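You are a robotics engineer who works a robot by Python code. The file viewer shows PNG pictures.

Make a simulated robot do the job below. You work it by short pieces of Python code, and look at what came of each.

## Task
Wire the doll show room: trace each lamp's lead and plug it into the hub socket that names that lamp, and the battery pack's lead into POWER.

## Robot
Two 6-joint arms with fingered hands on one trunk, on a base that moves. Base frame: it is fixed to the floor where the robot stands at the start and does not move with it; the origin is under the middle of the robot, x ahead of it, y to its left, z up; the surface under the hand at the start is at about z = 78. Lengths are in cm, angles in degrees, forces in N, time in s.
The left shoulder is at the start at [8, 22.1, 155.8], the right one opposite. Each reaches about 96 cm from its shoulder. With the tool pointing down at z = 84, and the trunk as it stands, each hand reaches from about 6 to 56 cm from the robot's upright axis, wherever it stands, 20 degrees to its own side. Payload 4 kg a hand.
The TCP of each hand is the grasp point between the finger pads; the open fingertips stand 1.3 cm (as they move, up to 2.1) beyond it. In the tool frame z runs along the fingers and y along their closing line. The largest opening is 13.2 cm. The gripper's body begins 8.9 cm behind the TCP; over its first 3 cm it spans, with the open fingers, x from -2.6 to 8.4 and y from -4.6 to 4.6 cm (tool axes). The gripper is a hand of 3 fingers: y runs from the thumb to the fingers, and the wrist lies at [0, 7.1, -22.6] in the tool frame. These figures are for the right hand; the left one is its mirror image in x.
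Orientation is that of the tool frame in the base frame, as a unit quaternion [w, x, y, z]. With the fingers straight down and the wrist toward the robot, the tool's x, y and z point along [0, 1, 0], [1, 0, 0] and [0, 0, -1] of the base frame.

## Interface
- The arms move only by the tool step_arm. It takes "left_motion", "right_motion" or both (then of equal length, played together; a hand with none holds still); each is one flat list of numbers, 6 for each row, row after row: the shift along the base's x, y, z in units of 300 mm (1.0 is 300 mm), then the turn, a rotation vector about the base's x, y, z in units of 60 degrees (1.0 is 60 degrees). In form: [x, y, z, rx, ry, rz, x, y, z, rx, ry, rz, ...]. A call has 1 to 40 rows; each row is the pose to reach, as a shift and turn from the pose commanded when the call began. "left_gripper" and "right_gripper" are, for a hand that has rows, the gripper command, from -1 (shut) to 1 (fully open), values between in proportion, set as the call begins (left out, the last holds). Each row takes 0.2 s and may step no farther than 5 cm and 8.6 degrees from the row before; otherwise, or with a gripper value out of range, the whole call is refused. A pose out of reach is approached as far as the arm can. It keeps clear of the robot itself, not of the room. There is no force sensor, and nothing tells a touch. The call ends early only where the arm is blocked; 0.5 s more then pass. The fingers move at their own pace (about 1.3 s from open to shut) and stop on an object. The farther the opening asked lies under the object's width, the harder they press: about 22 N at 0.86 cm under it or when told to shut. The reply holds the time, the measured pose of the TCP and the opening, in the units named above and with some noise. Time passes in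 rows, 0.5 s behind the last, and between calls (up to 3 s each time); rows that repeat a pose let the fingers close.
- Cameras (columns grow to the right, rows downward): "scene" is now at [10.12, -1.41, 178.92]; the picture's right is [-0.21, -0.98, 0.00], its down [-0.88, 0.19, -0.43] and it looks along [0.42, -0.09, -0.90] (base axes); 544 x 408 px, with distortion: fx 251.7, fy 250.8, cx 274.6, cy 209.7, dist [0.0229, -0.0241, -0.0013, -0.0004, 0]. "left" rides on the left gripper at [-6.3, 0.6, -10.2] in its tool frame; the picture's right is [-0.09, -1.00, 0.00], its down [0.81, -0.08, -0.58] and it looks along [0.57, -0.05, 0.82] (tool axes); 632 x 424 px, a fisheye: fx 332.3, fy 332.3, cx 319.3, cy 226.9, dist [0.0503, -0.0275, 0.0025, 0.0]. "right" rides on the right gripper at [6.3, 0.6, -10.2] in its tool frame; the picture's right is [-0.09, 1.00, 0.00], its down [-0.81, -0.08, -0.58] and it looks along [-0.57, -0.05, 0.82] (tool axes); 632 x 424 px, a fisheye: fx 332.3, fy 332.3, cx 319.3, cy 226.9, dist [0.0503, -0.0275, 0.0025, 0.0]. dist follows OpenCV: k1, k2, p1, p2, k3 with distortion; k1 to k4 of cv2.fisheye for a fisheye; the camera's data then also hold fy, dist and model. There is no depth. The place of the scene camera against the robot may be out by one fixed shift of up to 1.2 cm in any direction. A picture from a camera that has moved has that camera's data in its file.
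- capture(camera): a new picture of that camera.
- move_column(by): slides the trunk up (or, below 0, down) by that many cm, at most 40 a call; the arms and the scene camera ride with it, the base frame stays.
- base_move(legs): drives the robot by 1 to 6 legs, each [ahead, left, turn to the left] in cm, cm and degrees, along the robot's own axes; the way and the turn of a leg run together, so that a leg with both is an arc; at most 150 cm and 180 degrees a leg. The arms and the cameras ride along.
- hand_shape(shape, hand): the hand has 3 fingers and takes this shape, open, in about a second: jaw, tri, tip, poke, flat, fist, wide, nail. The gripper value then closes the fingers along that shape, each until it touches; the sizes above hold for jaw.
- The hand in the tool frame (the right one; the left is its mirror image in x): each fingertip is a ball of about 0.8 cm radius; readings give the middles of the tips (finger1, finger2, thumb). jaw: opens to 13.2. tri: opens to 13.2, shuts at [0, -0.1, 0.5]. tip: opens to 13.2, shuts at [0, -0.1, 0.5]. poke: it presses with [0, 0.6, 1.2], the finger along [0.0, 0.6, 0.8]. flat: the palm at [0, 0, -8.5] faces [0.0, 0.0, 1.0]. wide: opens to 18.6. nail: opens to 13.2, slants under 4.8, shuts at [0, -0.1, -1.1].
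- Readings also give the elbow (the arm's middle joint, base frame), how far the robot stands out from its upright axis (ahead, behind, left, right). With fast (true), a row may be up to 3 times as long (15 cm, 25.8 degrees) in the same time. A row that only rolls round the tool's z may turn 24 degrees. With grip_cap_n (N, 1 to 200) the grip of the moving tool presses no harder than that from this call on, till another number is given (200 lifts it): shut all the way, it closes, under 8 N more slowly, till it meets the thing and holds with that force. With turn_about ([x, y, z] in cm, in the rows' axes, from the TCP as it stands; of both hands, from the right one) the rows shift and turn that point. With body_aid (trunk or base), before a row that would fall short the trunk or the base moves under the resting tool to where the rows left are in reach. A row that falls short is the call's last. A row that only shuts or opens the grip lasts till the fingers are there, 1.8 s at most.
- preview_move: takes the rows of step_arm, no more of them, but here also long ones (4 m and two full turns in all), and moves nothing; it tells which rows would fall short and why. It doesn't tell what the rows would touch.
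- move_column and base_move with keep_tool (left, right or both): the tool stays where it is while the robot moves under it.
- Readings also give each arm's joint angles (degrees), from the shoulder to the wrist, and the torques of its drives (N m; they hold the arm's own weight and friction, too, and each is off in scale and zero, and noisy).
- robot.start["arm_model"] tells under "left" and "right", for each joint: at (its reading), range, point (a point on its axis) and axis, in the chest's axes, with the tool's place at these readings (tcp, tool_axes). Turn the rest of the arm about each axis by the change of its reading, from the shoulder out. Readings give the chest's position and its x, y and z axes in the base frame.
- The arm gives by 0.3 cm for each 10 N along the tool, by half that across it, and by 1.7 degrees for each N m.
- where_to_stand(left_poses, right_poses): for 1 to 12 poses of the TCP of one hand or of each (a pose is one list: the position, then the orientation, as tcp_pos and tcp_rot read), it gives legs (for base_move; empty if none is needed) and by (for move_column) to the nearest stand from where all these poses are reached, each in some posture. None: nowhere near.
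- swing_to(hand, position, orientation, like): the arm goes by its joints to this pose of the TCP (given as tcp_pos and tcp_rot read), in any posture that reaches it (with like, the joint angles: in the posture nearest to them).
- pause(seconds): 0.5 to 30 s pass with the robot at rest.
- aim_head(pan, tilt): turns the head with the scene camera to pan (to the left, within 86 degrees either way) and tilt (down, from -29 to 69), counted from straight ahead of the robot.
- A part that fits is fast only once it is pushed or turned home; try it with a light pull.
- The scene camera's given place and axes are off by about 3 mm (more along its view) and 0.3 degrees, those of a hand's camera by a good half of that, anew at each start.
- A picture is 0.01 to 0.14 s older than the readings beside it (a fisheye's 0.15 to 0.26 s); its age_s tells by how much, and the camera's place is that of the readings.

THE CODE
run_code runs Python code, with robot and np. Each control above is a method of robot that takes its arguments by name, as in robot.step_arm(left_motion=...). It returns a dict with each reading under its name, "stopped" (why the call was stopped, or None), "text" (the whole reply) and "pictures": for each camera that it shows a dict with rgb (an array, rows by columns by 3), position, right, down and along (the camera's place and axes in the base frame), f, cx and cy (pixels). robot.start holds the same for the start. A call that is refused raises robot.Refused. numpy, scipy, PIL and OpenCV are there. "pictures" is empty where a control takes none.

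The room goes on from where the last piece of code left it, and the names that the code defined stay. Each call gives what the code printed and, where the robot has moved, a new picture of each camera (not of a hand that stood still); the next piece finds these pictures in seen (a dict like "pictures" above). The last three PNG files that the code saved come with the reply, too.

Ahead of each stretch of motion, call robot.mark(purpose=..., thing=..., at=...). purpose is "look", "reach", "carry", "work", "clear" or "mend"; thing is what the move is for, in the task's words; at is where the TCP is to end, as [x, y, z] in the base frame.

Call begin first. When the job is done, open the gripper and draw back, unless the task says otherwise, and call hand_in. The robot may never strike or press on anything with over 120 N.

Request:
begin()

```text
The code runs in /workdir/runs/start0.
time: 0.0
left_tcp_pos: [60.52, 22.07, 94.49]
left_tcp_rot: [0.174, 0.685, 0.685, 0.174]
left_grip_width: 13.2
left_shape: jaw
left_fingertips: [[-1.17, 7.39, 0.52], [1.21, 7.45, 0.47], [0.07, -7.46, 0.38]]
left_joint angles: [0.0, 14.9, 0.0, 76.9, 0.0, -103.1, 0.0]
left_joint torques: [-0.72, 10.56, -0.5, 9.02, -0.08, -0.11, -0.02]
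left_elbow: [21.3, 21.95, 120.55]
right_tcp_pos: [60.05, -22.06, 94.27]
right_tcp_rot: [0.0, 0.707, 0.707, 0.0]
right_grip_width: 13.18
right_shape: jaw
right_fingertips: [[1.23, 7.36, 0.46], [-1.19, 7.41, 0.48], [-0.05, -7.53, 0.4]]
right_joint angles: [0.0, 38.9, 0.0, 37.0, 0.0, -115.8, 0.0]
right_joint torques: [-1.17, 20.34, 0.17, 6.85, -0.03, -0.56, -0.08]
right_elbow: [34.47, -22.02, 128.97]
trunk travel left (down, up): [-81.1, 2.9]
robot x, y, heading: [0.09, 0.19, -0.1]
stands out: [72.6, 29.0, 29.3, 29.3]
chest position: [0.43, -0.06, 155.79]
chest axes: [[1.0, 0.0, -0.0031], [0.0, 1.0, 0.0], [0.0031, 0.0, 1.0]]
head pan, tilt: [-12.1, 64.0]
at 0 s; pictures: scene, right, left
```

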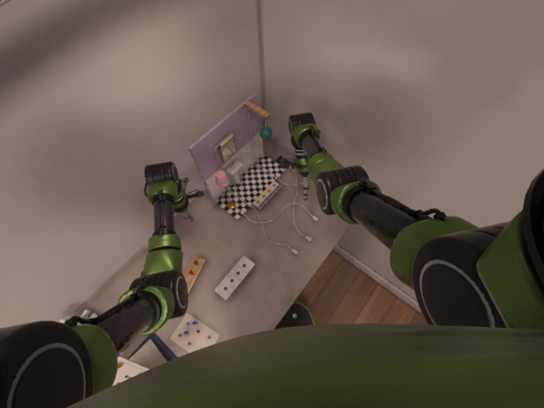

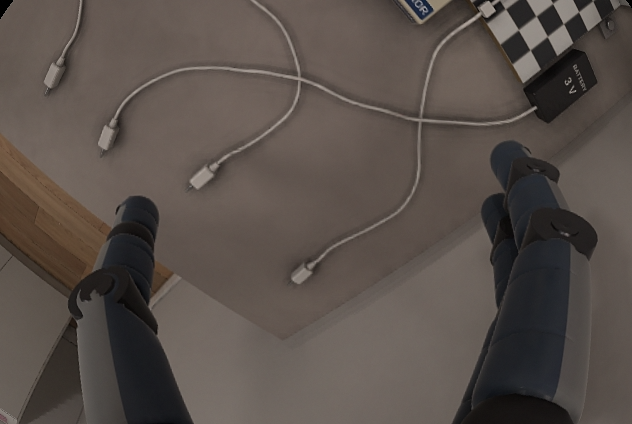

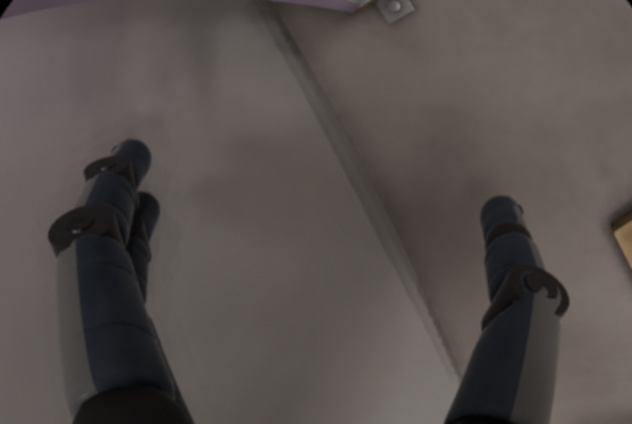

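```python
import numpy as np, cv2, json
from PIL import Image
S=robot.start
print(S.keys())
for k,v in S['pictures'].items():
    print(k,{a:(b if a!='rgb' else b.shape) for a,b in v.items()})
print(S['arm_model'])
def up(p,box,s,name,gain=1.0):
    im=p['rgb'] if isinstance(p,dict) else p
    x0,y0,x1,y1=box
    c=np.clip(im[y0:y1,x0:x1].astype(float)*gain,0,255).astype(np.uint8)
    Image.fromarray(c).resize((int((x1-x0)*s),int((y1-y0)*s)),Image.LANCZOS).save(name)
up(S['pictures']['scene'],(150,80,370,320),5,'a.png',1.4)
up(S['pictures']['scene'],(60,220,300,408),5,'b.png',1.4)
up(S['pictures']['right'],(0,0,632,424),2,'c.png',1.4)
```

```text
dict_keys(['stopped', 'text', 'time', 'left_tcp_pos', 'left_tcp_rot', 'left_grip_width', 'left_shape', 'left_fingertips', 'left_joint angles', 'left_joint torques', 'left_elbow', 'right_tcp_pos', 'right_tcp_rot', 'right_grip_width', 'right_shape', 'right_fingertips', 'right_joint angles', 'right_joint torques', 'right_elbow', 'trunk travel left (down, up)', 'robot x, y, heading', 'stands out', 'chest position', 'chest axes', 'head pan, tilt', 'pictures', 'arm_model'])
scene {'position': array([ 10.12,  -1.41, 178.92]), 'right': array([-2.102e-01, -9.777e-01,  6.000e-04]), 'down': array([-0.8804,  0.189 , -0.4349]), 'along': array([ 0.425 , -0.092 , -0.9005]), 'f': 251.7, 'cx': 274.6, 'cy': 209.7, 'fy': 250.8, 'dist': array([ 0.0229, -0.0241, -0.0013, -0.0004,  0.    ]), 'model': 'radial', 'age_s': 0.03, 'rgb': (408, 544, 3)}
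right {'position': array([ 60.65, -15.86, 104.64]), 'right': array([ 9.957e-01, -9.310e-02, -8.000e-04]), 'down': array([-0.0756, -0.8136,  0.5764]), 'along': array([-0.0544, -0.5739, -0.8172]), 'f': 332.3, 'cx': 319.3, 'cy': 226.9, 'fy': 332.3, 'dist': array([ 0.0503, -0.0275,  0.0025,  0.    ]), 'model': 'fisheye', 'age_s': 0.174, 'rgb': (424, 632, 3)}
left {'position': array([ 56.2 ,  15.72, 103.84]), 'right': array([-0.8745, -0.0924, -0.4762]), 'down': array([-0.3414,  0.8147,  0.4686]), 'along': array([ 0.3447,  0.5724, -0.744 ]), 'f': 332.3, 'cx': 319.3, 'cy': 226.9, 'fy': 332.3, 'dist': array([ 0.0503, -0.0275,  0.0025,  0.    ]), 'model': 'fisheye', 'age_s': 0.212, 'rgb': (424, 632, 3)}
{'left': {'at': [0.0, 14.93, 0.0, 76.9, 0.0, -103.06, 0.0], 'range': [[-107.0, 107.0], [-66.0, 124.0], [0.0, 0.0], [2.0, 147.0], [-164.0, 164.0], [-115.0, 115.0], [-172.0, 172.0]], 'point': [[7.48, 22.08, 10.4], [7.51, 22.08, 0.04], [10.45, 22.08, -10.82], [20.95, 22.08, -35.18], [32.02, 22.08, -38.59], [55.26, 22.08, -37.77], [53.92, 22.08, -44.64]], 'axis': [[-0.0031, 0.0, 1.0], [0.0, -1.0, 0.0], [0.0, 0.0, 0.0], [0.0, -1.0, 0.0], [-0.9994, 0.0, -0.0351], [0.0, -1.0, 0.0], [0.1917, 0.0, 0.9815]], 'slides': [False, False, False, False, False, False, False], 'tcp': [60.0, 22.08, -60.94], 'tool_axes': [[0.0, 1.0, 0.0], [0.8751, -0.0001, 0.484], [0.484, 0.0, -0.8751]]}, 'right': {'at': [0.0, 38.93, 0.0, 36.98, 0.0, -115.8, 0.0], 'range': [[-107.0, 107.0], [-66.0, 124.0], [0.0, 0.0], [2.0, 147.0], [-164.0, 164.0], [-115.0, 115.0], [-172.0, 172.0]], 'point': [[7.48, -22.08, 10.4], [7.51, -22.08, 0.04], [14.61, -22.08, -8.69], [34.11, -22.08, -26.67], [43.82, -22.08, -32.98], [66.4, -22.08, -38.57], [61.93, -22.08, -43.96]], 'axis': [[0.0031, 0.0, -1.0], [0.0, -1.0, 0.0], [0.0, 0.0, 0.0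], [0.0, -1.0, 0.0], [0.9707, 0.0, -0.2404], [0.0, -1.0, 0.0], [-0.6389, 0.0, -0.7693]], 'slides': [False, False, False, False, False, False, False], 'tcp': [59.44, -22.08, -61.17], 'tool_axes': [[0.0, 1.0, -0.0001], [1.0, 0.0, 0.0051], [0.0051, -0.0001, -1.0]]}}
at 0 s; pictures: a.png, b.png, c.png
```

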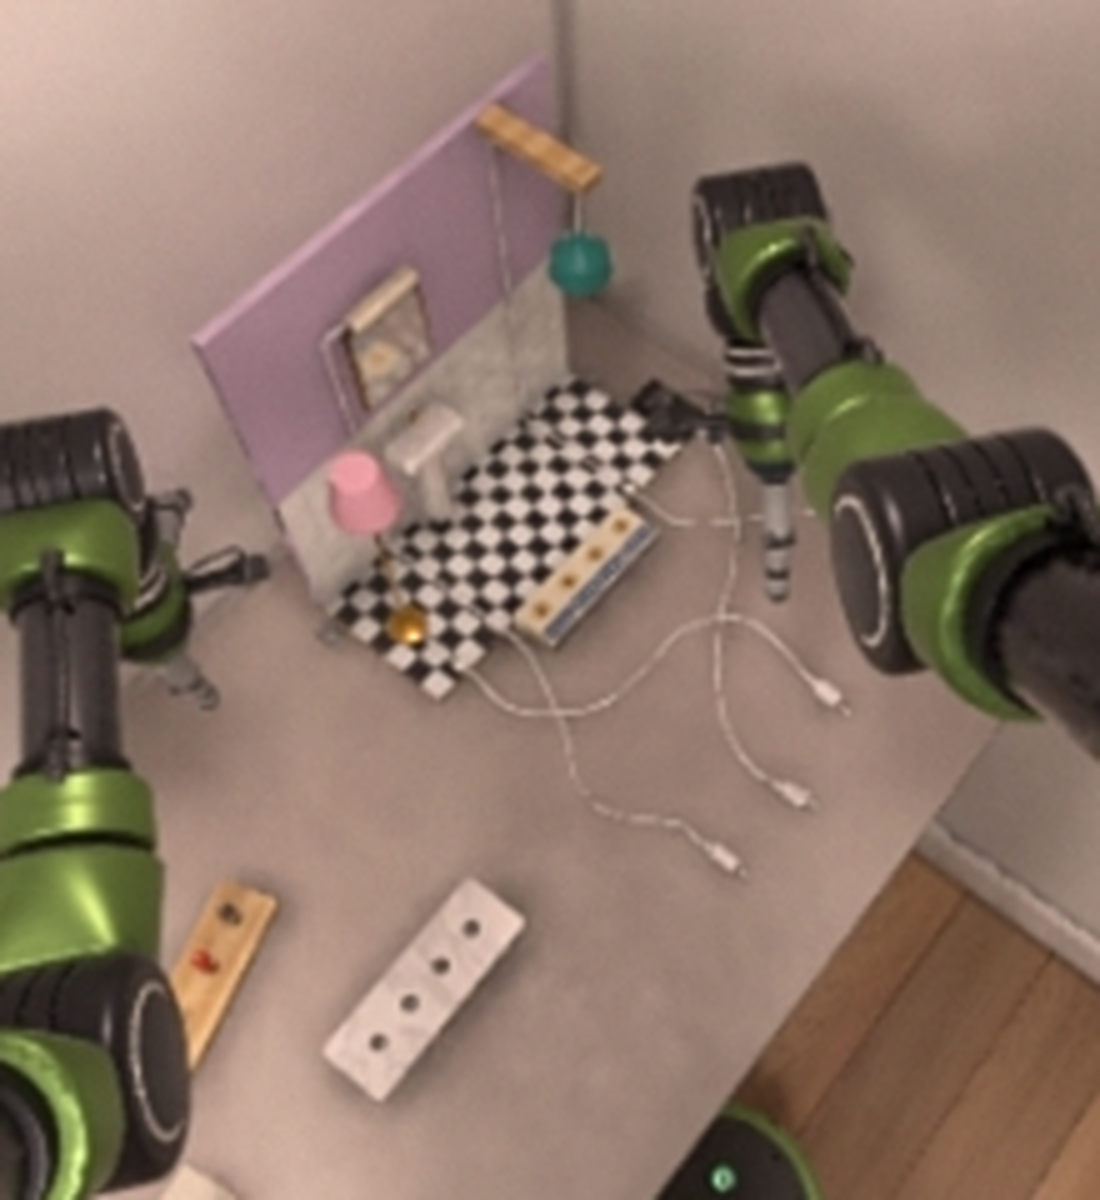

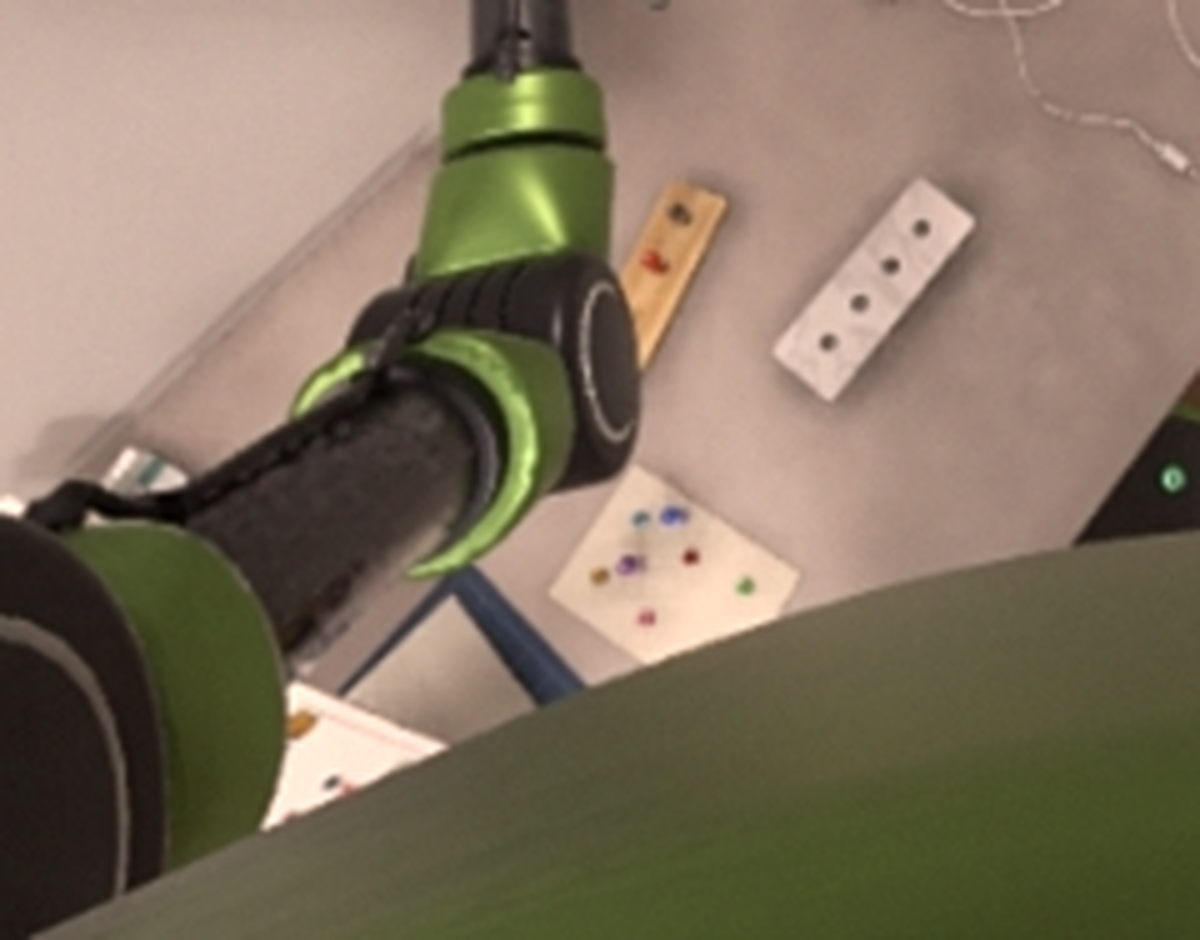

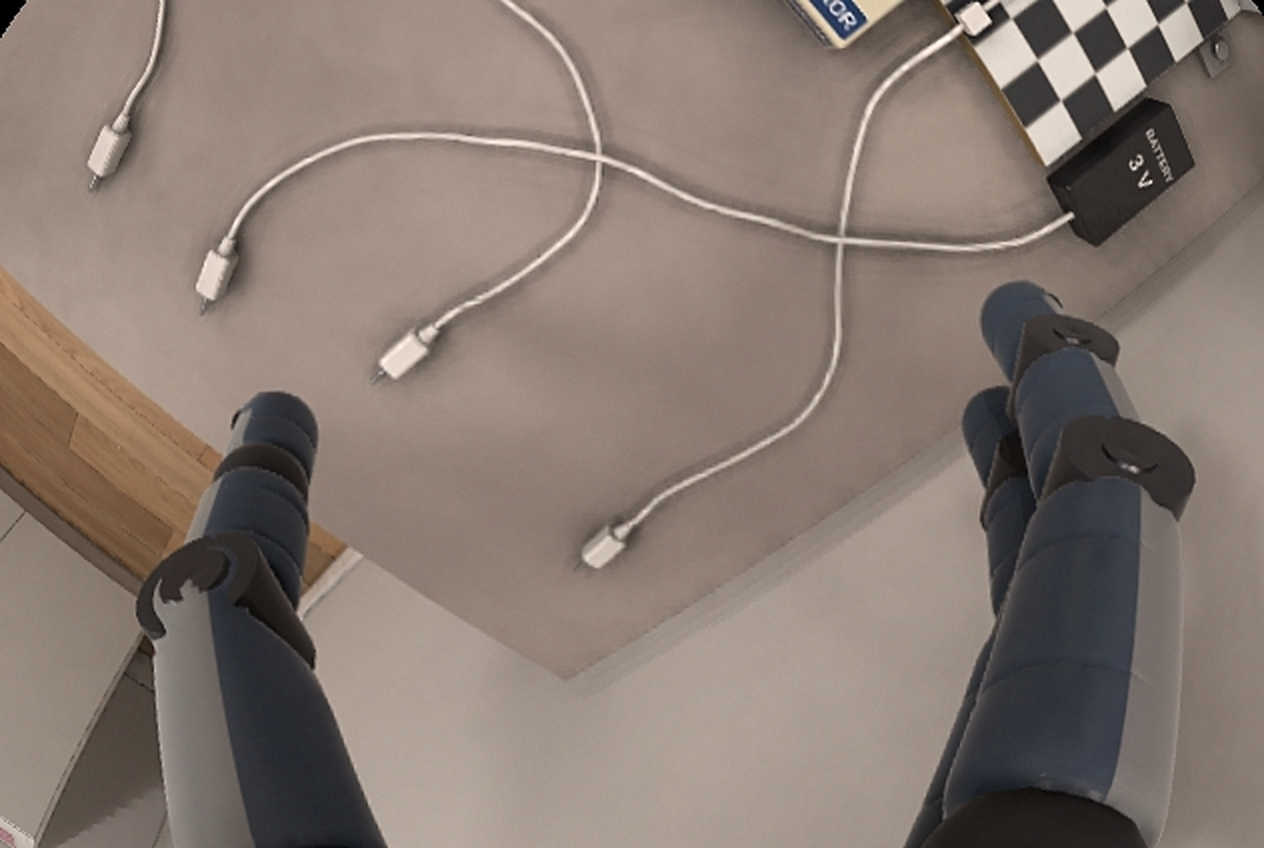

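```python
from scipy.spatial.transform import Rotation as Rot
def Kof(p): return np.array([[p['f'],0,p['cx']],[0,p['fy'],p['cy']],[0,0,1.]])
def Rof(p):
    M=np.stack([p['right'],p['down'],p['along']],1); u,s,vt=np.linalg.svd(M); return u@vt
def ray(p,uv):
    uv=np.array(uv,float).reshape(-1,1,2)
    if p['model']=='fisheye': n=cv2.fisheye.undistortPoints(uv,Kof(p),np.array(p['dist'],float))
    else: n=cv2.undistortPoints(uv,Kof(p),np.array(p['dist'],float))
    n=n.reshape(-1,2); d=np.c_[n,np.ones(len(n))]@Rof(p).T
    return d/np.linalg.norm(d,axis=1,keepdims=True)
def onz(p,uv,z):
    d=ray(p,uv); o=np.array(p['position']); t=(z-o[2])/d[:,2]; r=o+d*t[:,None]
    return r[0] if len(r)==1 else r
def proj(p,P):
    P=np.array(P,float).reshape(-1,3); c=(P-p['position'])@Rof(p)
    if p['model']=='fisheye':
        r=np.hypot(c[:,0],c[:,1]); th=np.arctan2(r,c[:,2]); k=p['dist']
        td=th*(1+k[0]*th**2+k[1]*th**4+k[2]*th**6+k[3]*th**8); s=td/np.maximum(r,1e-9)
        uv=np.c_[p['f']*c[:,0]*s+p['cx'],p['fy']*c[:,1]*s+p['cy']]
        uv[th>1.45]=-1000
    else:
        uv,_=cv2.projectPoints(c.reshape(-1,1,3),np.zeros(3),np.zeros(3),Kof(p),np.array(p['dist'],float)); uv=uv.reshape(-1,2)
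    return uv[0] if len(uv)==1 else uv
def tri(obs):
    A=np.zeros((3,3));b=np.zeros(3)
    for p,uv in obs:
        d=ray(p,uv)[0]; M=np.eye(3)-np.outer(d,d); A+=M; b+=M@p['position']
    X=np.linalg.solve(A,b)
    return X,[np.round(proj(p,X)-uv,1) for p,uv in obs]
def ortho(p,z,xr,yr,s,name=None,gain=1.3,grid=5):
    xs=np.arange(xr[1],xr[0],-1/s); ys=np.arange(yr[1],yr[0],-1/s)
    X,Y=np.meshgrid(xs,ys,indexing='ij')
    uv=proj(p,np.c_[X.ravel(),Y.ravel(),np.full(X.size,z)]).astype(np.float32).reshape(X.shape+(2,))
    im=cv2.remap(p['rgb'],uv[...,0],uv[...,1],cv2.INTER_CUBIC)
    im=np.clip(im.astype(float)*gain,0,255).astype(np.uint8).copy()
    if grid:
        for x in np.arange(np.ceil(xr[0]/grid)*grid,xr[1],grid):
            r=int(round((xr[1]-x)*s)); cv2.line(im,(0,r),(12,r),(255,255,0),1); cv2.putText(im,'%g'%x,(14,r+4),0,0.45,(255,255,0),1)
            for y in np.arange(np.ceil(yr[0]/grid)*grid,yr[1],grid):
                cv2.drawMarker(im,(int(round((yr[1]-y)*s)),r),(0,255,255),cv2.MARKER_CROSS,5,1)
        for y in np.arange(np.ceil(yr[0]/grid)*grid,yr[1],grid):
            c=int(round((yr[1]-y)*s)); cv2.line(im,(c,0),(c,12),(255,255,0),1); cv2.putText(im,'%g'%y,(c-10,26),0,0.45,(255,255,0),1)
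    if name: Image.fromarray(im).save(name)
    return im
np.set_printoptions(precision=2,suppress=True,linewidth=160)
sc=S['pictures']['scene']; r0=S['pictures']['right']; l0=S['pictures']['left']
for n,a,b in [('p1',(150+724/5,80+857/5),(108/2,152/2)),('p2',(150+793/5,80+793/5),(216/2,273/2)),('p3',(150+826/5,80+691/5),(404/2,355/2)),('x',(150+721/5,80+617/5),(599/2,158/2))]:
    print(n,tri([(sc,np.array(a)-.5),(r0,np.array(b)-.5)]))
ortho(sc,78,(10,100),(-50,45),12,'a.png')
ortho(r0,78,(30,90),(-50,0),18,'b.png')
```

```text
p1 (array([ 37.15, -15.3 ,  79.47]), [array([-0.4,  0. ]), array([0.2, 1.9])])
p2 (array([ 41.23, -22.2 ,  79.51]), [array([-0.5,  0.1]), array([0.5, 2.2])])
p3 (array([ 49.43, -27.36,  79.85]), [array([-0.5,  0.3]), array([0.9, 2.5])])
x (array([ 58.7 , -20.36,  79.2 ]), [array([-0.6,  0.1]), array([0.2, 3.4])])
at 0 s; pictures: a.png, b.png
```

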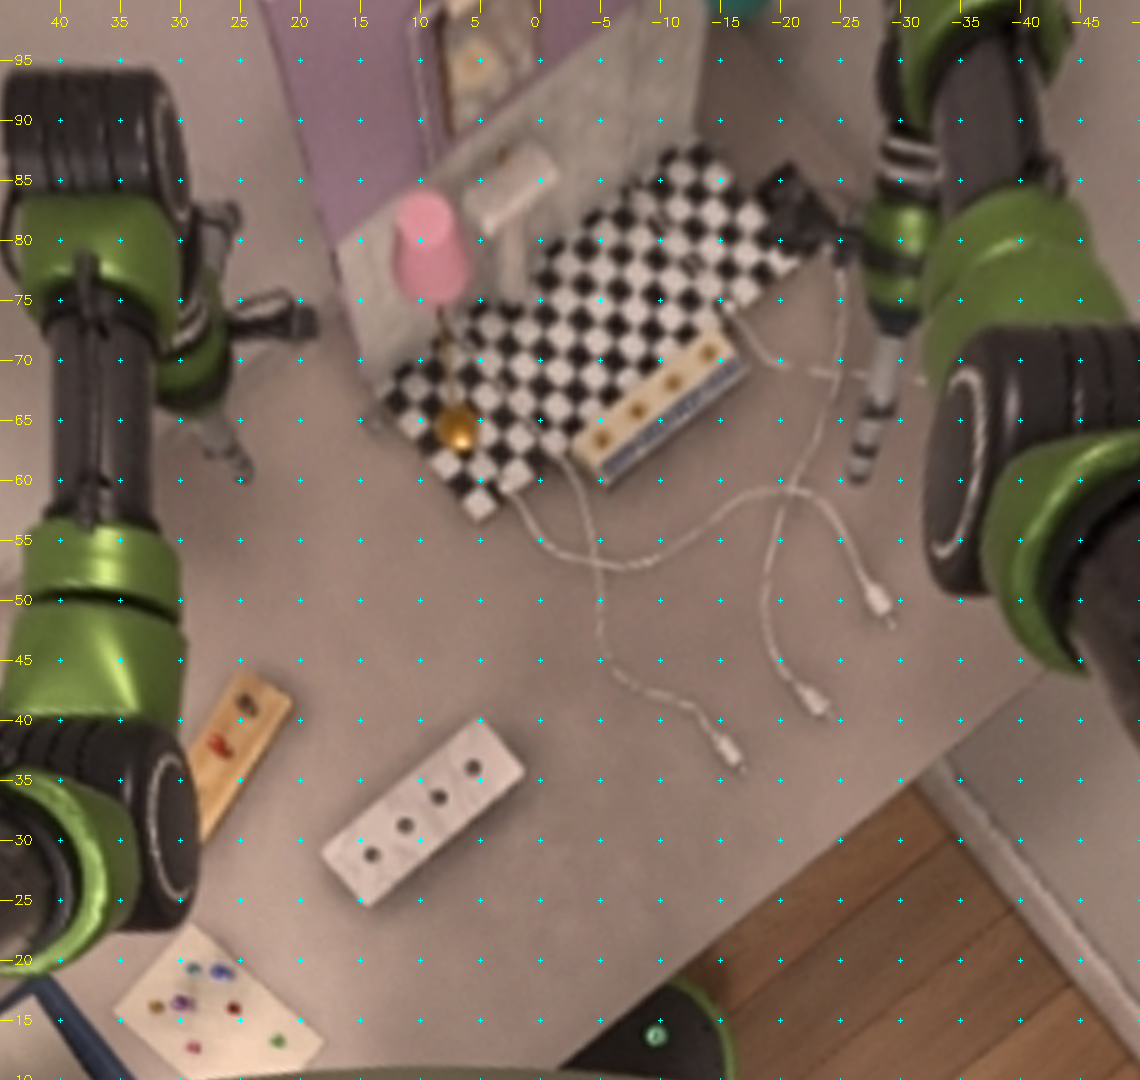

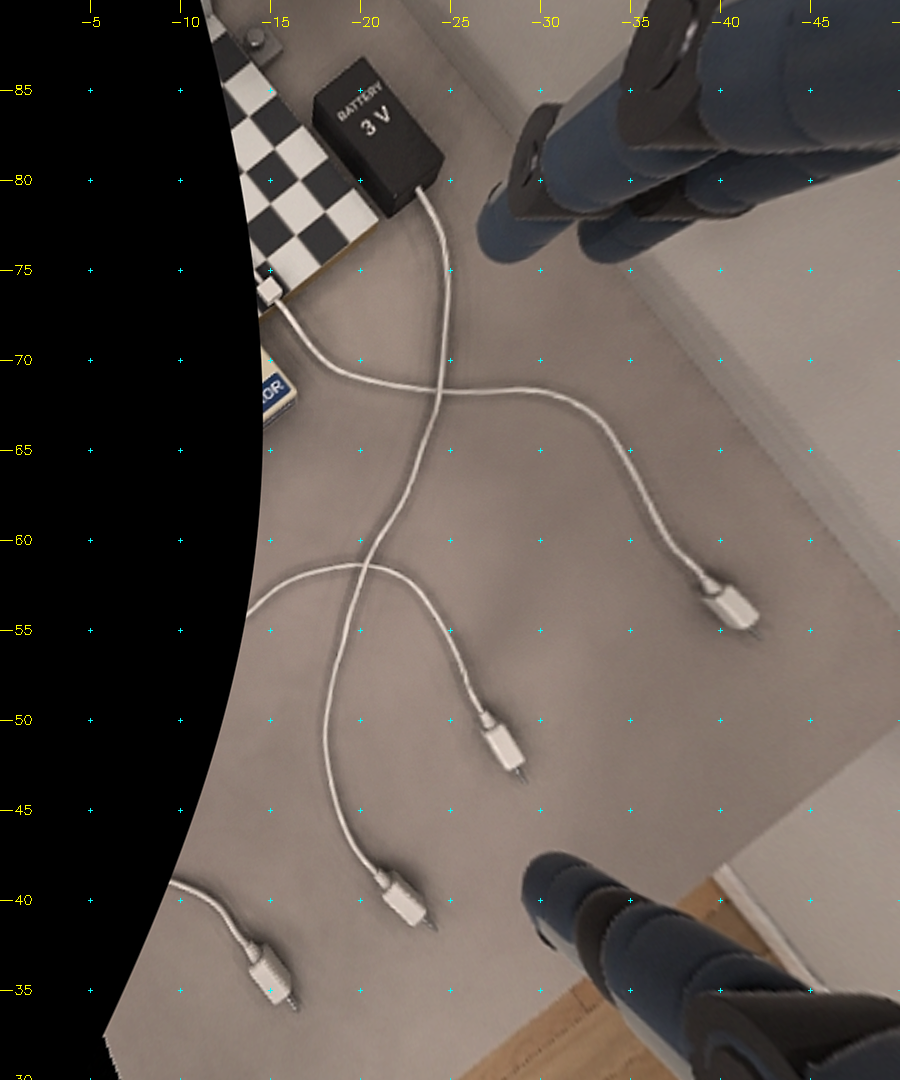

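```python
def tiles(items,name,s=8,h=28,gain=1.3,cols=2):
    T=[]
    for p,(cx,cy) in items:
        im=np.pad(p['rgb'],((200,200),(200,200),(0,0))); cx=int(cx)+200; cy=int(cy)+200
        c=np.clip(im[cy-h:cy+h,cx-h:cx+h].astype(float)*gain,0,255).astype(np.uint8)
        T.append(cv2.resize(c,None,fx=s,fy=s,interpolation=cv2.INTER_CUBIC))
    while len(T)%cols: T.append(T[0]*0)
    Image.fromarray(np.vstack([np.hstack(T[i:i+cols]) for i in range(0,len(T),cols)])).save(name)
tiles([(r0,(54,76)),(r0,(108,137)),(r0,(202,177)),(r0,(302,273))],'a.png',s=10)
caps=[robot.capture(camera='scene')['pictures']['scene'] for i in range(8)]
avg=dict(caps[0]); avg['rgb']=np.mean([c['rgb'] for c in caps],0).astype(np.uint8)
up(avg,(205,130,305,230),11,'b.png',1.4)
print(caps[0]['position'],caps[-1]['position'])
```

```text
[ 10.12  -1.41 178.92] [ 10.12  -1.41 178.92]
at 0 s; pictures: a.png, b.png
```

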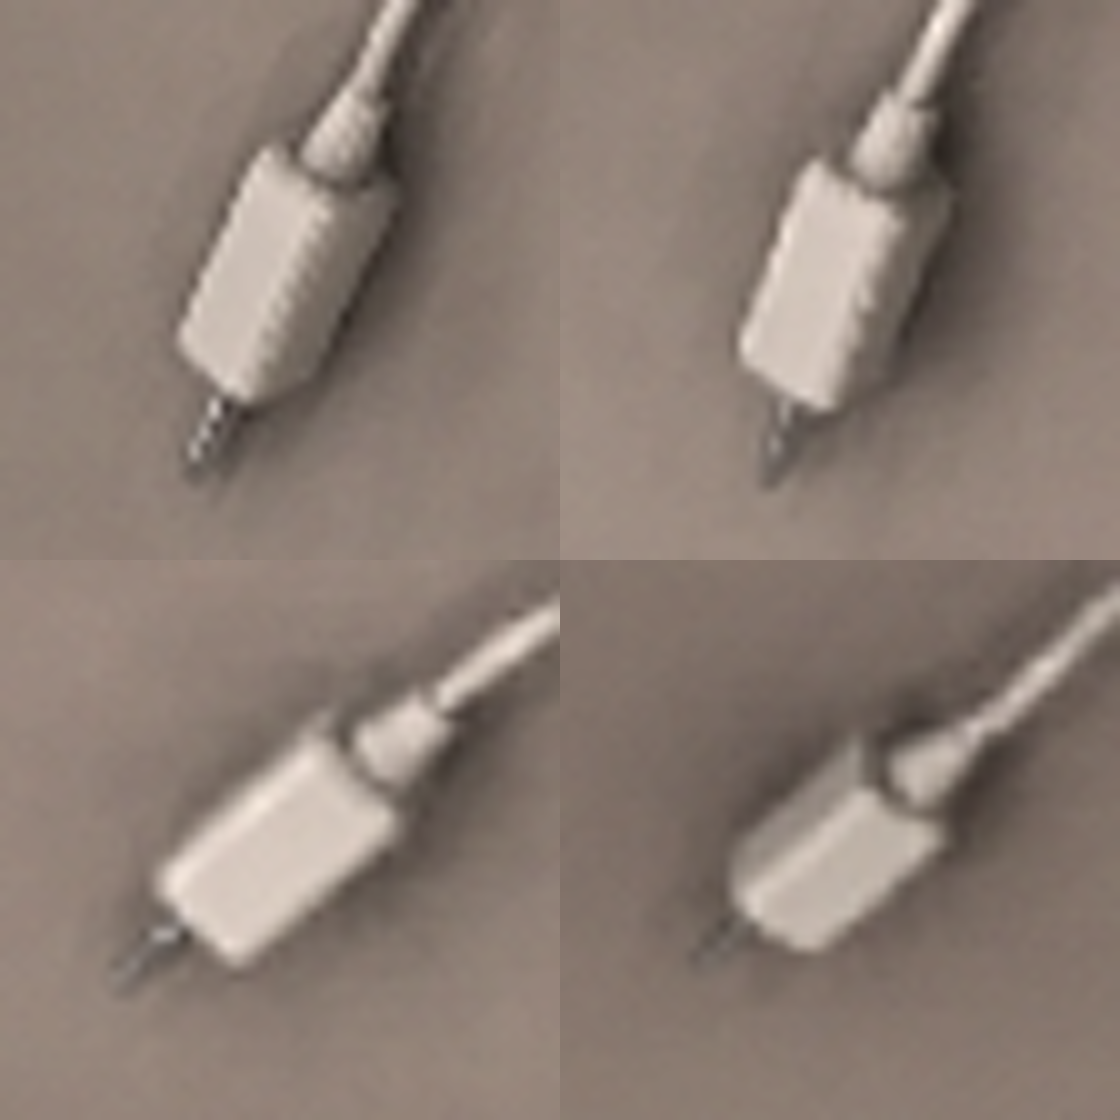

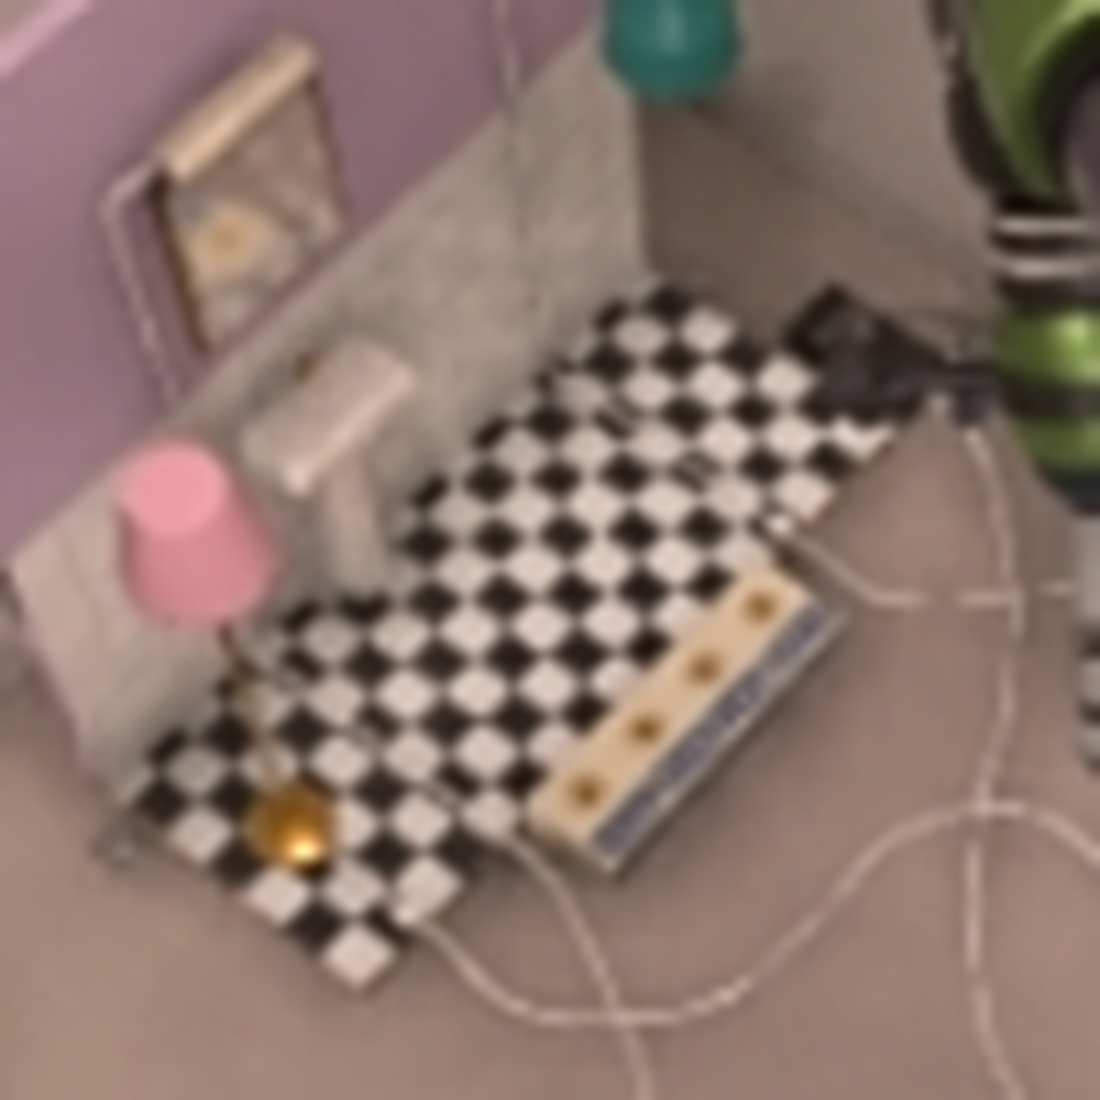

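```python
robot.mark(purpose='reach',thing="battery pack's plug",at=[40.3,-22.2,79.5])
r=robot.hand_shape(shape='tip',hand='right')
print(r['text'])
```

```text
time: 0.9
left_tcp_pos: [60.53, 22.1, 94.51]
left_tcp_rot: [0.174, 0.685, 0.685, 0.174]
left_grip_width: 13.2
left_shape: jaw
left_fingertips: [[-1.17, 7.39, 0.52], [1.21, 7.45, 0.47], [0.07, -7.46, 0.38]]
left_joint angles: [0.0, 15.0, 0.0, 76.9, 0.0, -103.1, 0.0]
left_joint torques: [-0.54, 10.7, 0.32, 9.2, -0.06, -0.14, -0.02]
left_elbow: [21.55, 21.92, 120.46]
right_tcp_pos: [60.03, -22.02, 94.24]
right_tcp_rot: [0.0, 0.707, 0.707, 0.0]
right_grip_width: 13.18
right_shape: tip
right_fingertips: [[1.23, 7.36, 0.46], [-1.19, 7.41, 0.48], [-0.05, -7.53, 0.4]]
right_joint angles: [0.0, 39.0, 0.0, 36.8, 0.0, -115.8, 0.0]
right_joint torques: [-0.29, 20.15, 0.08, 7.62, 0.01, -0.67, -0.04]
right_elbow: [34.56, -21.87, 129.19]
trunk travel left (down, up): [-81.1, 2.9]
robot x, y, heading: [0.09, 0.19, -0.1]
stands out: [72.6, 29.0, 29.3, 29.3]
chest position: [0.42, -0.06, 155.79]
chest axes: [[1.0, 0.0, -0.0031], [0.0, 1.0, 0.0], [0.0031, 0.0, 1.0]]
head pan, tilt: [-12.1, 64.0]
at 1 s; pictures: scene
```

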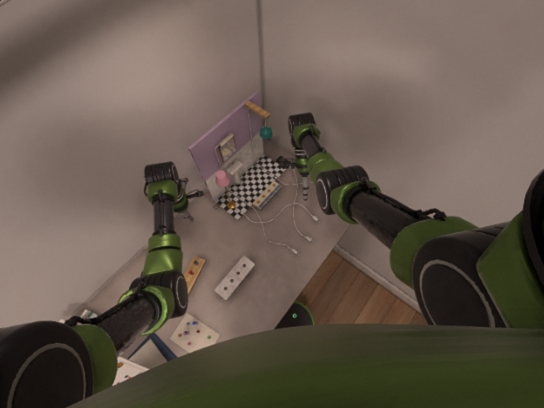

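```python
from scipy.optimize import least_squares
def Rq(q): return Rot.from_quat([q[1],q[2],q[3],q[0]]).as_matrix()
def qR(R): q=Rot.from_matrix(R).as_quat(); return [float(q[3]),float(q[0]),float(q[1]),float(q[2])]
def rv(a,deg): a=np.array(a,float); return Rot.from_rotvec(a/np.linalg.norm(a)*np.radians(deg)).as_matrix()
AM=S['arm_model']
st={'last':r}
def fk(q,side='right',full=False,rd=None):
    rd=rd or st['last']; m=AM[side]; R=np.eye(3); t=np.zeros(3); pts=[]
    for i in range(7):
        a=np.array(m['axis'][i]); p=np.array(m['point'][i]); pts.append(R@p+t)
        if np.linalg.norm(a)<.1: continue
        Ri=rv(a,q[i]-m['at'][i]); t=t+R@(p-Ri@p); R=R@Ri
    C=np.array(rd['chest axes']).T; c=np.array(rd['chest position'])
    P=C@(R@np.array(m['tcp'])+t)+c; RR=C@R@np.array(m['tool_axes']).T
    if full: return P,RR,np.array([C@p+c for p in pts])
    return P,RR
def ik(P,R,q0,side='right',rd=None):
    idx=[0,1,3,4,5,6]; rg=np.array(AM[side]['range'])[idx]
    def f(x):
        q=np.zeros(7); q[idx]=x; p,rr=fk(q,side,rd=rd)
        return np.r_[p-P,30*Rot.from_matrix(rr@R.T).as_rotvec()]
    s=least_squares(f,np.clip(np.array(q0,float)[idx],rg[:,0]-2.9,rg[:,1]+2.9),bounds=(rg[:,0]-3,rg[:,1]+3))
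    q=np.zeros(7); q[idx]=s.x; return q,np.linalg.norm(s.fun)
print(fk(r['right_joint angles']))
K=np.array([0,0,1.])
def hd(deg): return np.array([np.cos(np.radians(deg)),np.sin(np.radians(deg)),0])
def Rgrasp(h,a,roll=0):
    # h: heading from pin toward lead; a: lean of the hand toward the lead side
    u=hd(h); v=np.cross(K,u); a=np.radians(a)
    z=-u*np.sin(a)-K*np.cos(a); x=K*np.sin(a)-u*np.cos(a)
    return np.stack([x,v,z],1)@rv([0,0,1],roll)
def Rins(h,a,roll=0):
    u=hd(h); v=np.cross(K,u)
    return rv(v,-90)@Rgrasp(h,a,roll)
print(Rins(0,45))
from scipy.spatial.transform import Slerp
def path(poses,n=10):
    out=[]
    for (p0,R0),(p1,R1) in zip(poses[:-1],poses[1:]):
        w=Rot.from_matrix(R1@R0.T).as_rotvec()
        for t in np.linspace(0,1,n+1)[1:]:
            out.append((np.array(p0)*(1-t)+np.array(p1)*t,Rot.from_rotvec(w*t).as_matrix()@R0))
    return out
def follow(pp,q,side='right',every=1,rd=None):
    for i,(p,R) in enumerate(pp):
        q,e=ik(p,R,q,side,rd)
        if (i+1)%every==0:
            pts=fk(q,side,True,rd)[2]; print(p,q.round(0),round(e,2),'elbow',pts[3].round(0),'wrist',pts[5].round(0))
    return q
P0=np.array(r['right_tcp_pos']);R0=Rq(r['right_tcp_rot'])
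for a,roll in[(20,0),(55,25),(55,-25)]:
    print(a,roll)
    q=follow(path([(P0,R0),([53,-19,96],Rgrasp(39,0)),([40,-22,79],Rgrasp(43,a,roll)),([50,-17,92],Rgrasp(43,a-45,roll)),([66,-9,82],Rins(39,a,roll))]),r['right_joint angles'],every=5)
```

```text
(array([ 59.64, -22.14,  94.42]), array([[-0.,  1.,  0.],
       [ 1.,  0., -0.],
       [-0.,  0., -1.]]))
[[-0.71  0.    0.71]
 [ 0.    1.    0.  ]
 [-0.71  0.   -0.71]]
20 0
[ 56.52 -20.51  95.12] [  -9.   23.    0.   65.  -34. -109.  -61.] 0.0 elbow [ 26. -19. 123.] wrist [ 60. -14. 118.]
[ 53. -19.  96.] [ -12.    5.    0.   91.  -36.  -78. -115.] 0.0 elbow [ 15. -21. 119.] wrist [ 49. -13. 119.]
[ 46.5 -20.5  87.5] [ -15.    2.    0.   80.  -41.  -74. -111.] 0.0 elbow [ 13. -21. 118.] wrist [ 45. -13. 110.]
[ 40. -22.  79.] [ -18.    2.    0.   62.  -48.  -70. -103.] 0.0 elbow [ 13. -20. 118.] wrist [ 41. -12. 100.]
[ 45.  -19.5  85.5] [ -13.   -7.    0.   86.  -38.  -61. -106.] 0.0 elbow [  7. -22. 118.] wrist [ 39. -15. 108.]
[ 50. -17.  92.] [  -7.  -11.    0.   98.  -27.  -47. -105.] 0.0 elbow [  5. -23. 118.] wrist [ 38. -18. 112.]
[ 58. -13.  87.] [ -6.  -2.   0.  71. -50. -16. -64.] 0.0 elbow [ 10. -22. 118.] wrist [ 41. -18. 102.]
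[66. -9. 82.] [  -9.   24.    0.   12. -161.  -37.   63.] 3.46 elbow [ 27. -19. 123.] wrist [ 44. -17.  94.]
55 25
[ 56.52 -20.51  95.12] [  -9.   23.    0.   65.  -34. -109.  -61.] 0.0 elbow [ 26. -19. 123.] wrist [ 60. -14. 118.]
[ 53. -19.  96.] [ -12.    5.    0.   91.  -36.  -78. -115.] 0.0 elbow [ 15. -21. 119.] wrist [ 49. -13. 119.]
[ 46.5 -20.5  87.5] [ -20.   15.    0.   57.  -52.  -90. -100.] 0.0 elbow [ 20. -18. 121.] wrist [ 50.  -7. 106.]
[ 40. -22.  79.] [-24.  29.   0.  12. -55. -94. -80.] 6.92 elbow [ 28. -14. 125.] wrist [46. -6. 97.]
[ 45.  -19.5  85.5] [-22.  24.   0.  36. -51. -95. -85.] 0.0 elbow [ 26. -15. 123.] wrist [ 51.  -5. 103.]
[ 50. -17.  92.] [-19.  12.   0.  74. -44. -94. -93.] 0.0 elbow [ 19. -19. 120.] wrist [ 51.  -8. 114.]
[ 58. -13.  87.] [-16.  15.   0.  63. -37. -71. -75.] 0.0 elbow [ 21. -18. 121.] wrist [ 52.  -9. 110.]
[66. -9. 82.] [-14.  29.   0.  27. -48. -36. -44.] 0.0 elbow [ 29. -17. 125.] wrist [ 54. -11. 102.]
55 -25
[ 56.52 -20.51  95.12] [  -9.   23.    0.   65.  -34. -109.  -61.] 0.0 elbow [ 26. -19. 123.] wrist [ 60. -14. 118.]
[ 53. -19.  96.] [ -12.    5.    0.   91.  -36.  -78. -115.] 0.0 elbow [ 15. -21. 119.] wrist [ 49. -13. 119.]
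[ 46.5 -20.5  87.5] [ -16.   11.    0.   66.  -41.  -79. -127.] 0.0 elbow [ 18. -19. 120.] wrist [ 50. -10. 108.]
[ 40. -22.  79.] [ -22.   29.    0.   12.  -50.  -67. -123.] 2.33 elbow [ 28. -14. 125.] wrist [46. -7. 97.]
[ 45.  -19.5  85.5] [ -19.   10.    0.   63.  -39.  -73. -137.] 0.0 elbow [ 18. -19. 120.] wrist [ 48.  -8. 106.]
[ 50. -17.  92.] [ -15.    3.    0.   87.  -29.  -67. -140.] 0.0 elbow [ 13. -21. 119.] wrist [ 46. -12. 115.]
[ 58. -13.  87.] [ -13.    7.    0.   72.  -30.  -38. -122.] 0.0 elbow [ 16. -20. 119.] wrist [ 48. -13. 108.]
[66. -9. 82.] [ -11.   23.    0.   28. -127.  -15.   -9.] 0.0 elbow [ 26. -19. 123.] wrist [ 50. -14.  99.]
at 1 s; pictures: none, as the robot has not moved
```

```python
cmd={'right':(np.array([60.04,-22.04,94.25]),Rq([0,.7071,.7071,0])),'left':(np.array(r['left_tcp_pos']),Rq(r['left_tcp_rot']))}
def mkrows(side,way,step=3.5,ang=7.5,hold=0):
    p0,R0=cmd[side]; rows=[]; pp=(p0,R0)
    for w in way:
        p,R=np.array(w[0],float),w[1]
        s=w[2] if len(w)>2 else step
        a=np.degrees(Rot.from_matrix(R@pp[1].T).magnitude())
        n=max(1,int(np.ceil(max(np.linalg.norm(p-pp[0])/s,a/ang)-1e-6)))
        for pi,Ri in path([pp,(p,R)],n):
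            rows.append(np.r_[(pi-p0)/30,np.degrees(Rot.from_matrix(Ri@R0.T).as_rotvec())/60])
        pp=(p,R)
    rows+= [rows[-1]]*hold
    return rows,pp
def show(r,side='right'):
    p=np.array(r[side+'_tcp_pos']);R=Rq(r[side+'_tcp_rot'])
    print('t',r['time'],'stopped',r['stopped'],'tcp',p,'err',p-cmd[side][0],'rot err',np.degrees(Rot.from_matrix(R@cmd[side][1].T).as_rotvec()),'w',r[side+'_grip_width'])
    print(' tips',r[side+'_fingertips'],'q',r[side+'_joint angles'],'tq',r[side+'_joint torques'],'chest',r['chest position'])
def go(way,side='right',grip=None,step=3.5,ang=7.5,hold=0,**kw):
    rows,pp=mkrows(side,way,step,ang,hold)
    a={side+'_motion':[float(x) for x in np.ravel(rows)]}
    if grip is not None: a[side+'_gripper']=float(grip)
    r=robot.step_arm(**a,**kw); cmd[side]=pp; st['last']=r; show(r,side)
    if r['stopped']: print(r['text'])
    return r
def prev(way,side='right',step=3.5,ang=7.5):
    rows,pp=mkrows(side,way,step,ang)
    print(len(rows),robot.preview_move(**{side+'_motion':[float(x) for x in np.ravel(rows)]})['text'])
def gw(w): return w/13.2*2-1
def cap(c='right',n=1):
    ps=[robot.capture(camera=c)['pictures'][c] for i in range(n)]
    p=dict(ps[-1]); p['rgb']=np.mean([x['rgb'] for x in ps],0).astype(np.uint8)
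    for k in('position','right','down','along'): p[k]=np.mean([x[k] for x in ps],0)
    return p
way=[([53,-18,93],Rgrasp(41,0))]
prev(way)
robot.mark(purpose='look',thing='hub sockets and lamp leads',at=[53,-18,93])
r=go(way)
L1=cap('right',3)
up(L1,(0,0,632,424),2.4,'a.png',1.3)
```

```text
18 right hand would fall short: row 2, 3, 4 (row 2: joint 5 at its end (1 is at the shoulder); short by 0.6 cm and 7.0 degrees; another posture of the arm reaches the last pose; with body_aid the robot looks for a place from which the rows are in reach)
right fingertips at the last pose, as now bent (base frame): [[47.1, -13.2, 92.6], [48.9, -11.7, 92.6], [57.7, -23.7, 92.7]]
t 1.8 stopped None tcp [ 59.77 -21.78  94.02] err [ 6.77 -3.78  1.02] rot err [  -0.28    0.35 -123.78] w 13.18
 tips [[1.23, 7.36, 0.46], [-1.19, 7.41, 0.48], [-0.05, -7.53, 0.4]] q [-1.1, 38.4, 0.0, 37.5, -4.4, -115.8, -6.7] tq [-0.87, 20.72, 0.04, 6.79, -0.04, -0.51, 0.11] chest [0.42, -0.06, 155.79]
at 2 s; pictures: scene, right, a.png
```

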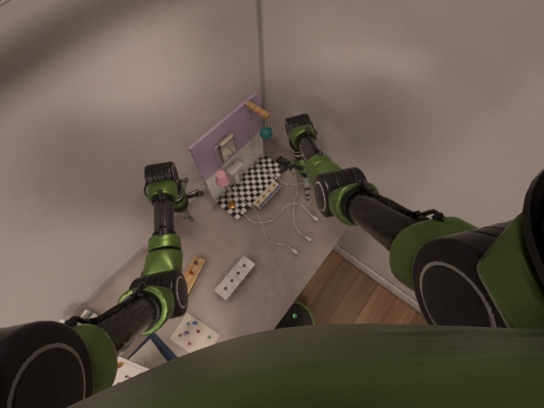

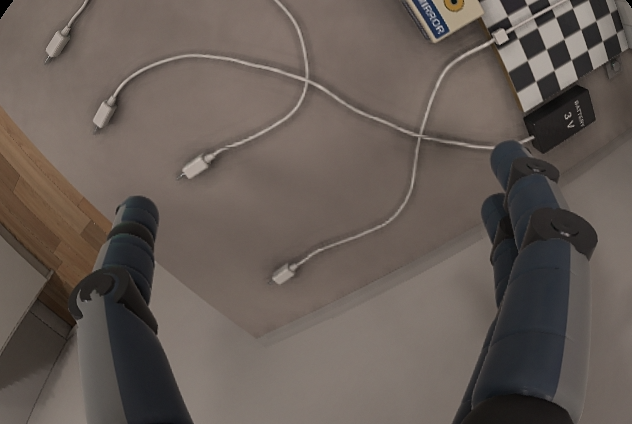

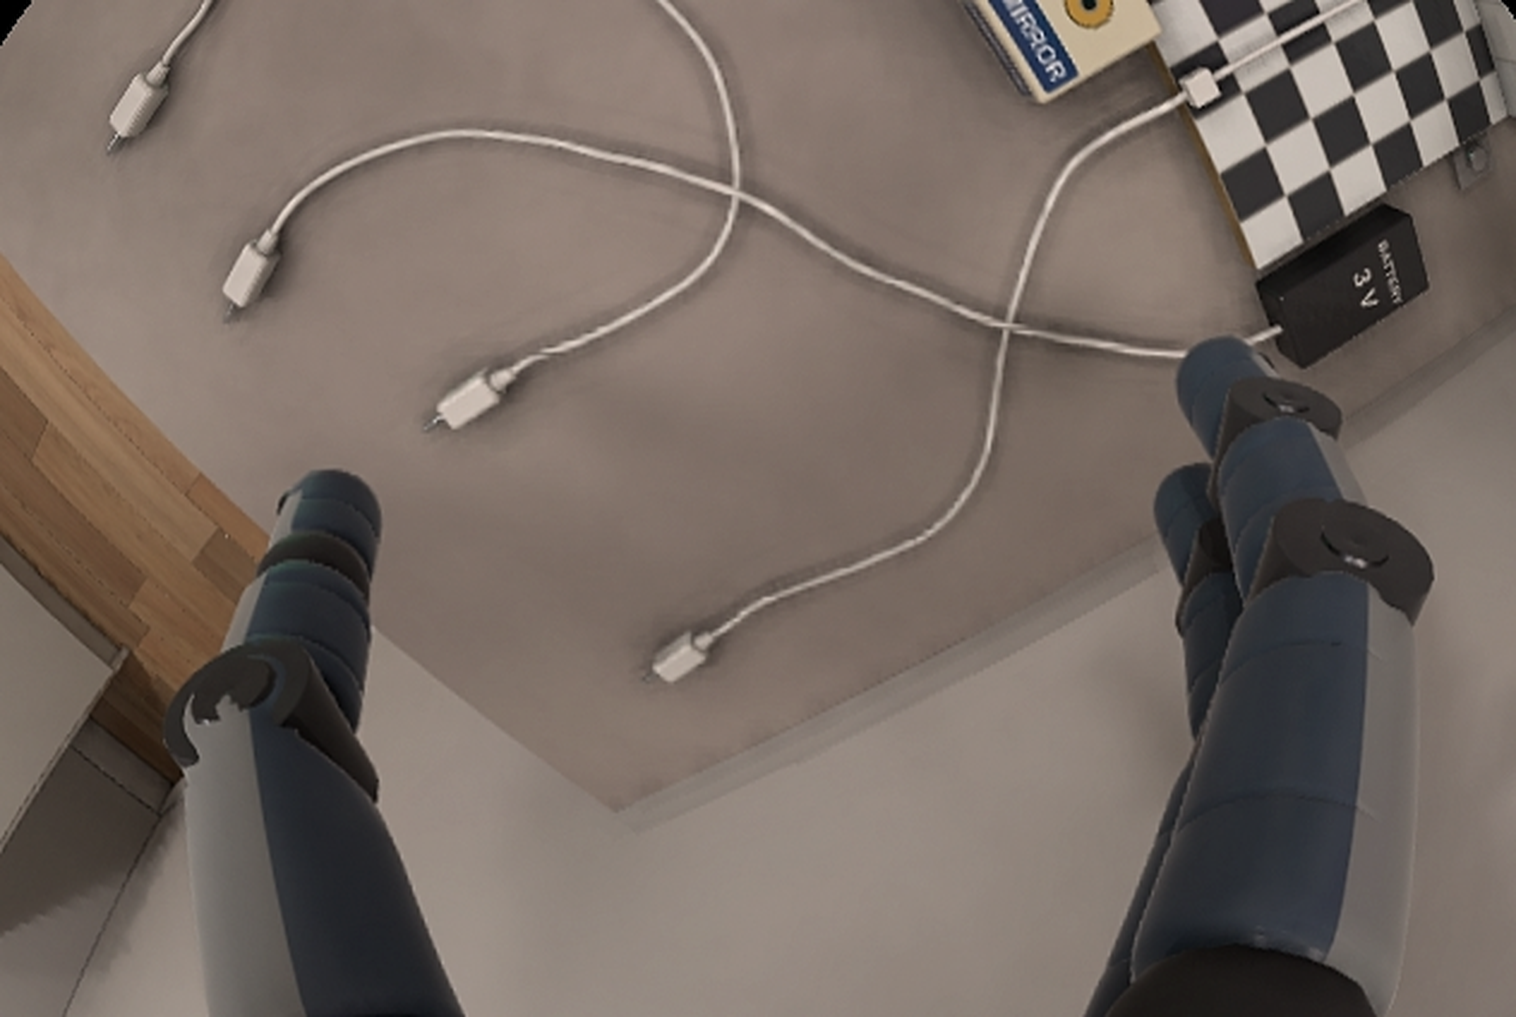

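```python
print(r['text'][:600])
L0=L1
def sync(side='right',r=None):
    r=r or st['last']; cmd[side]=(np.array(r[side+'_tcp_pos']),Rq(r[side+'_tcp_rot']))
sync()
def prev(way,side='right',step=3.5,ang=7.5):
    rows,pp=mkrows(side,way,step,ang)
    t=robot.preview_move(**{side+'_motion':[float(x) for x in np.ravel(rows)]})['text']; print(len(rows),t)
    return 'fall short' not in t
def go(way,side='right',grip=None,step=3.5,ang=7.5,hold=0,check=True,**kw):
    rows,pp=mkrows(side,way,step,ang,hold)
    a={side+'_motion':[float(x) for x in np.ravel(rows)]}
    if check:
        t=robot.preview_move(**a)['text']
        if 'fall short' in t: raise RuntimeError(t)
    if grip is not None: a[side+'_gripper']=float(grip)
    r=robot.step_arm(**a,**kw); cmd[side]=pp; st['last']=r; show(r,side)
    if r['stopped']: print(r['text'])
    return r
Rm=rv([0,1,0],-8)@Rgrasp(41-100,0)
way=[([57.5,-21,94],Rm),([53,-18,93],Rgrasp(41,0))]
if prev(way):
    r=go(way)
    L1=cap('right',3)
    up(L1,(0,0,632,424),2.4,'a.png',1.3)
```

```text
time: 1.8
left_tcp_pos: [60.53, 22.09, 94.5]
left_tcp_rot: [0.174, 0.685, 0.685, 0.174]
left_grip_width: 13.2
left_shape: jaw
left_fingertips: [[-1.17, 7.39, 0.52], [1.21, 7.45, 0.47], [0.07, -7.46, 0.38]]
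left_joint angles: [0.0, 15.0, 0.0, 76.9, 0.0, -103.1, 0.0]
left_joint torques: [-0.29, 10.28, 0.15, 8.81, -0.09, -0.15, -0.04]
left_elbow: [21.55, 21.92, 120.46]
right_tcp_pos: [59.77, -21.78, 94.02]
right_tcp_rot: [-0.003, 0.661, 0.75, -0.001]
right_grip_width: 13.18
right_shape: tip
right_fingertips: [[1.23, 7.36, 0.46], [-1.19, 7.41, 0.48], [-0.05, -7.53, 0.4]]
right_joint angles: [-1.1,
18 right hand would fall short: row 1, 2, 3, 4 (row 1: joint 5 at its end (1 is at the shoulder); short by 0.6 cm and 5.0 degrees; another posture of the arm reaches the last pose; with body_aid the robot looks for a place from which the rows are in reach)
right fingertips at the last pose, as now bent (base frame): [[47.1, -13.3, 92.7], [48.9, -11.7, 92.7], [57.8, -23.7, 92.7]]
at 2 s; pictures: scene
```

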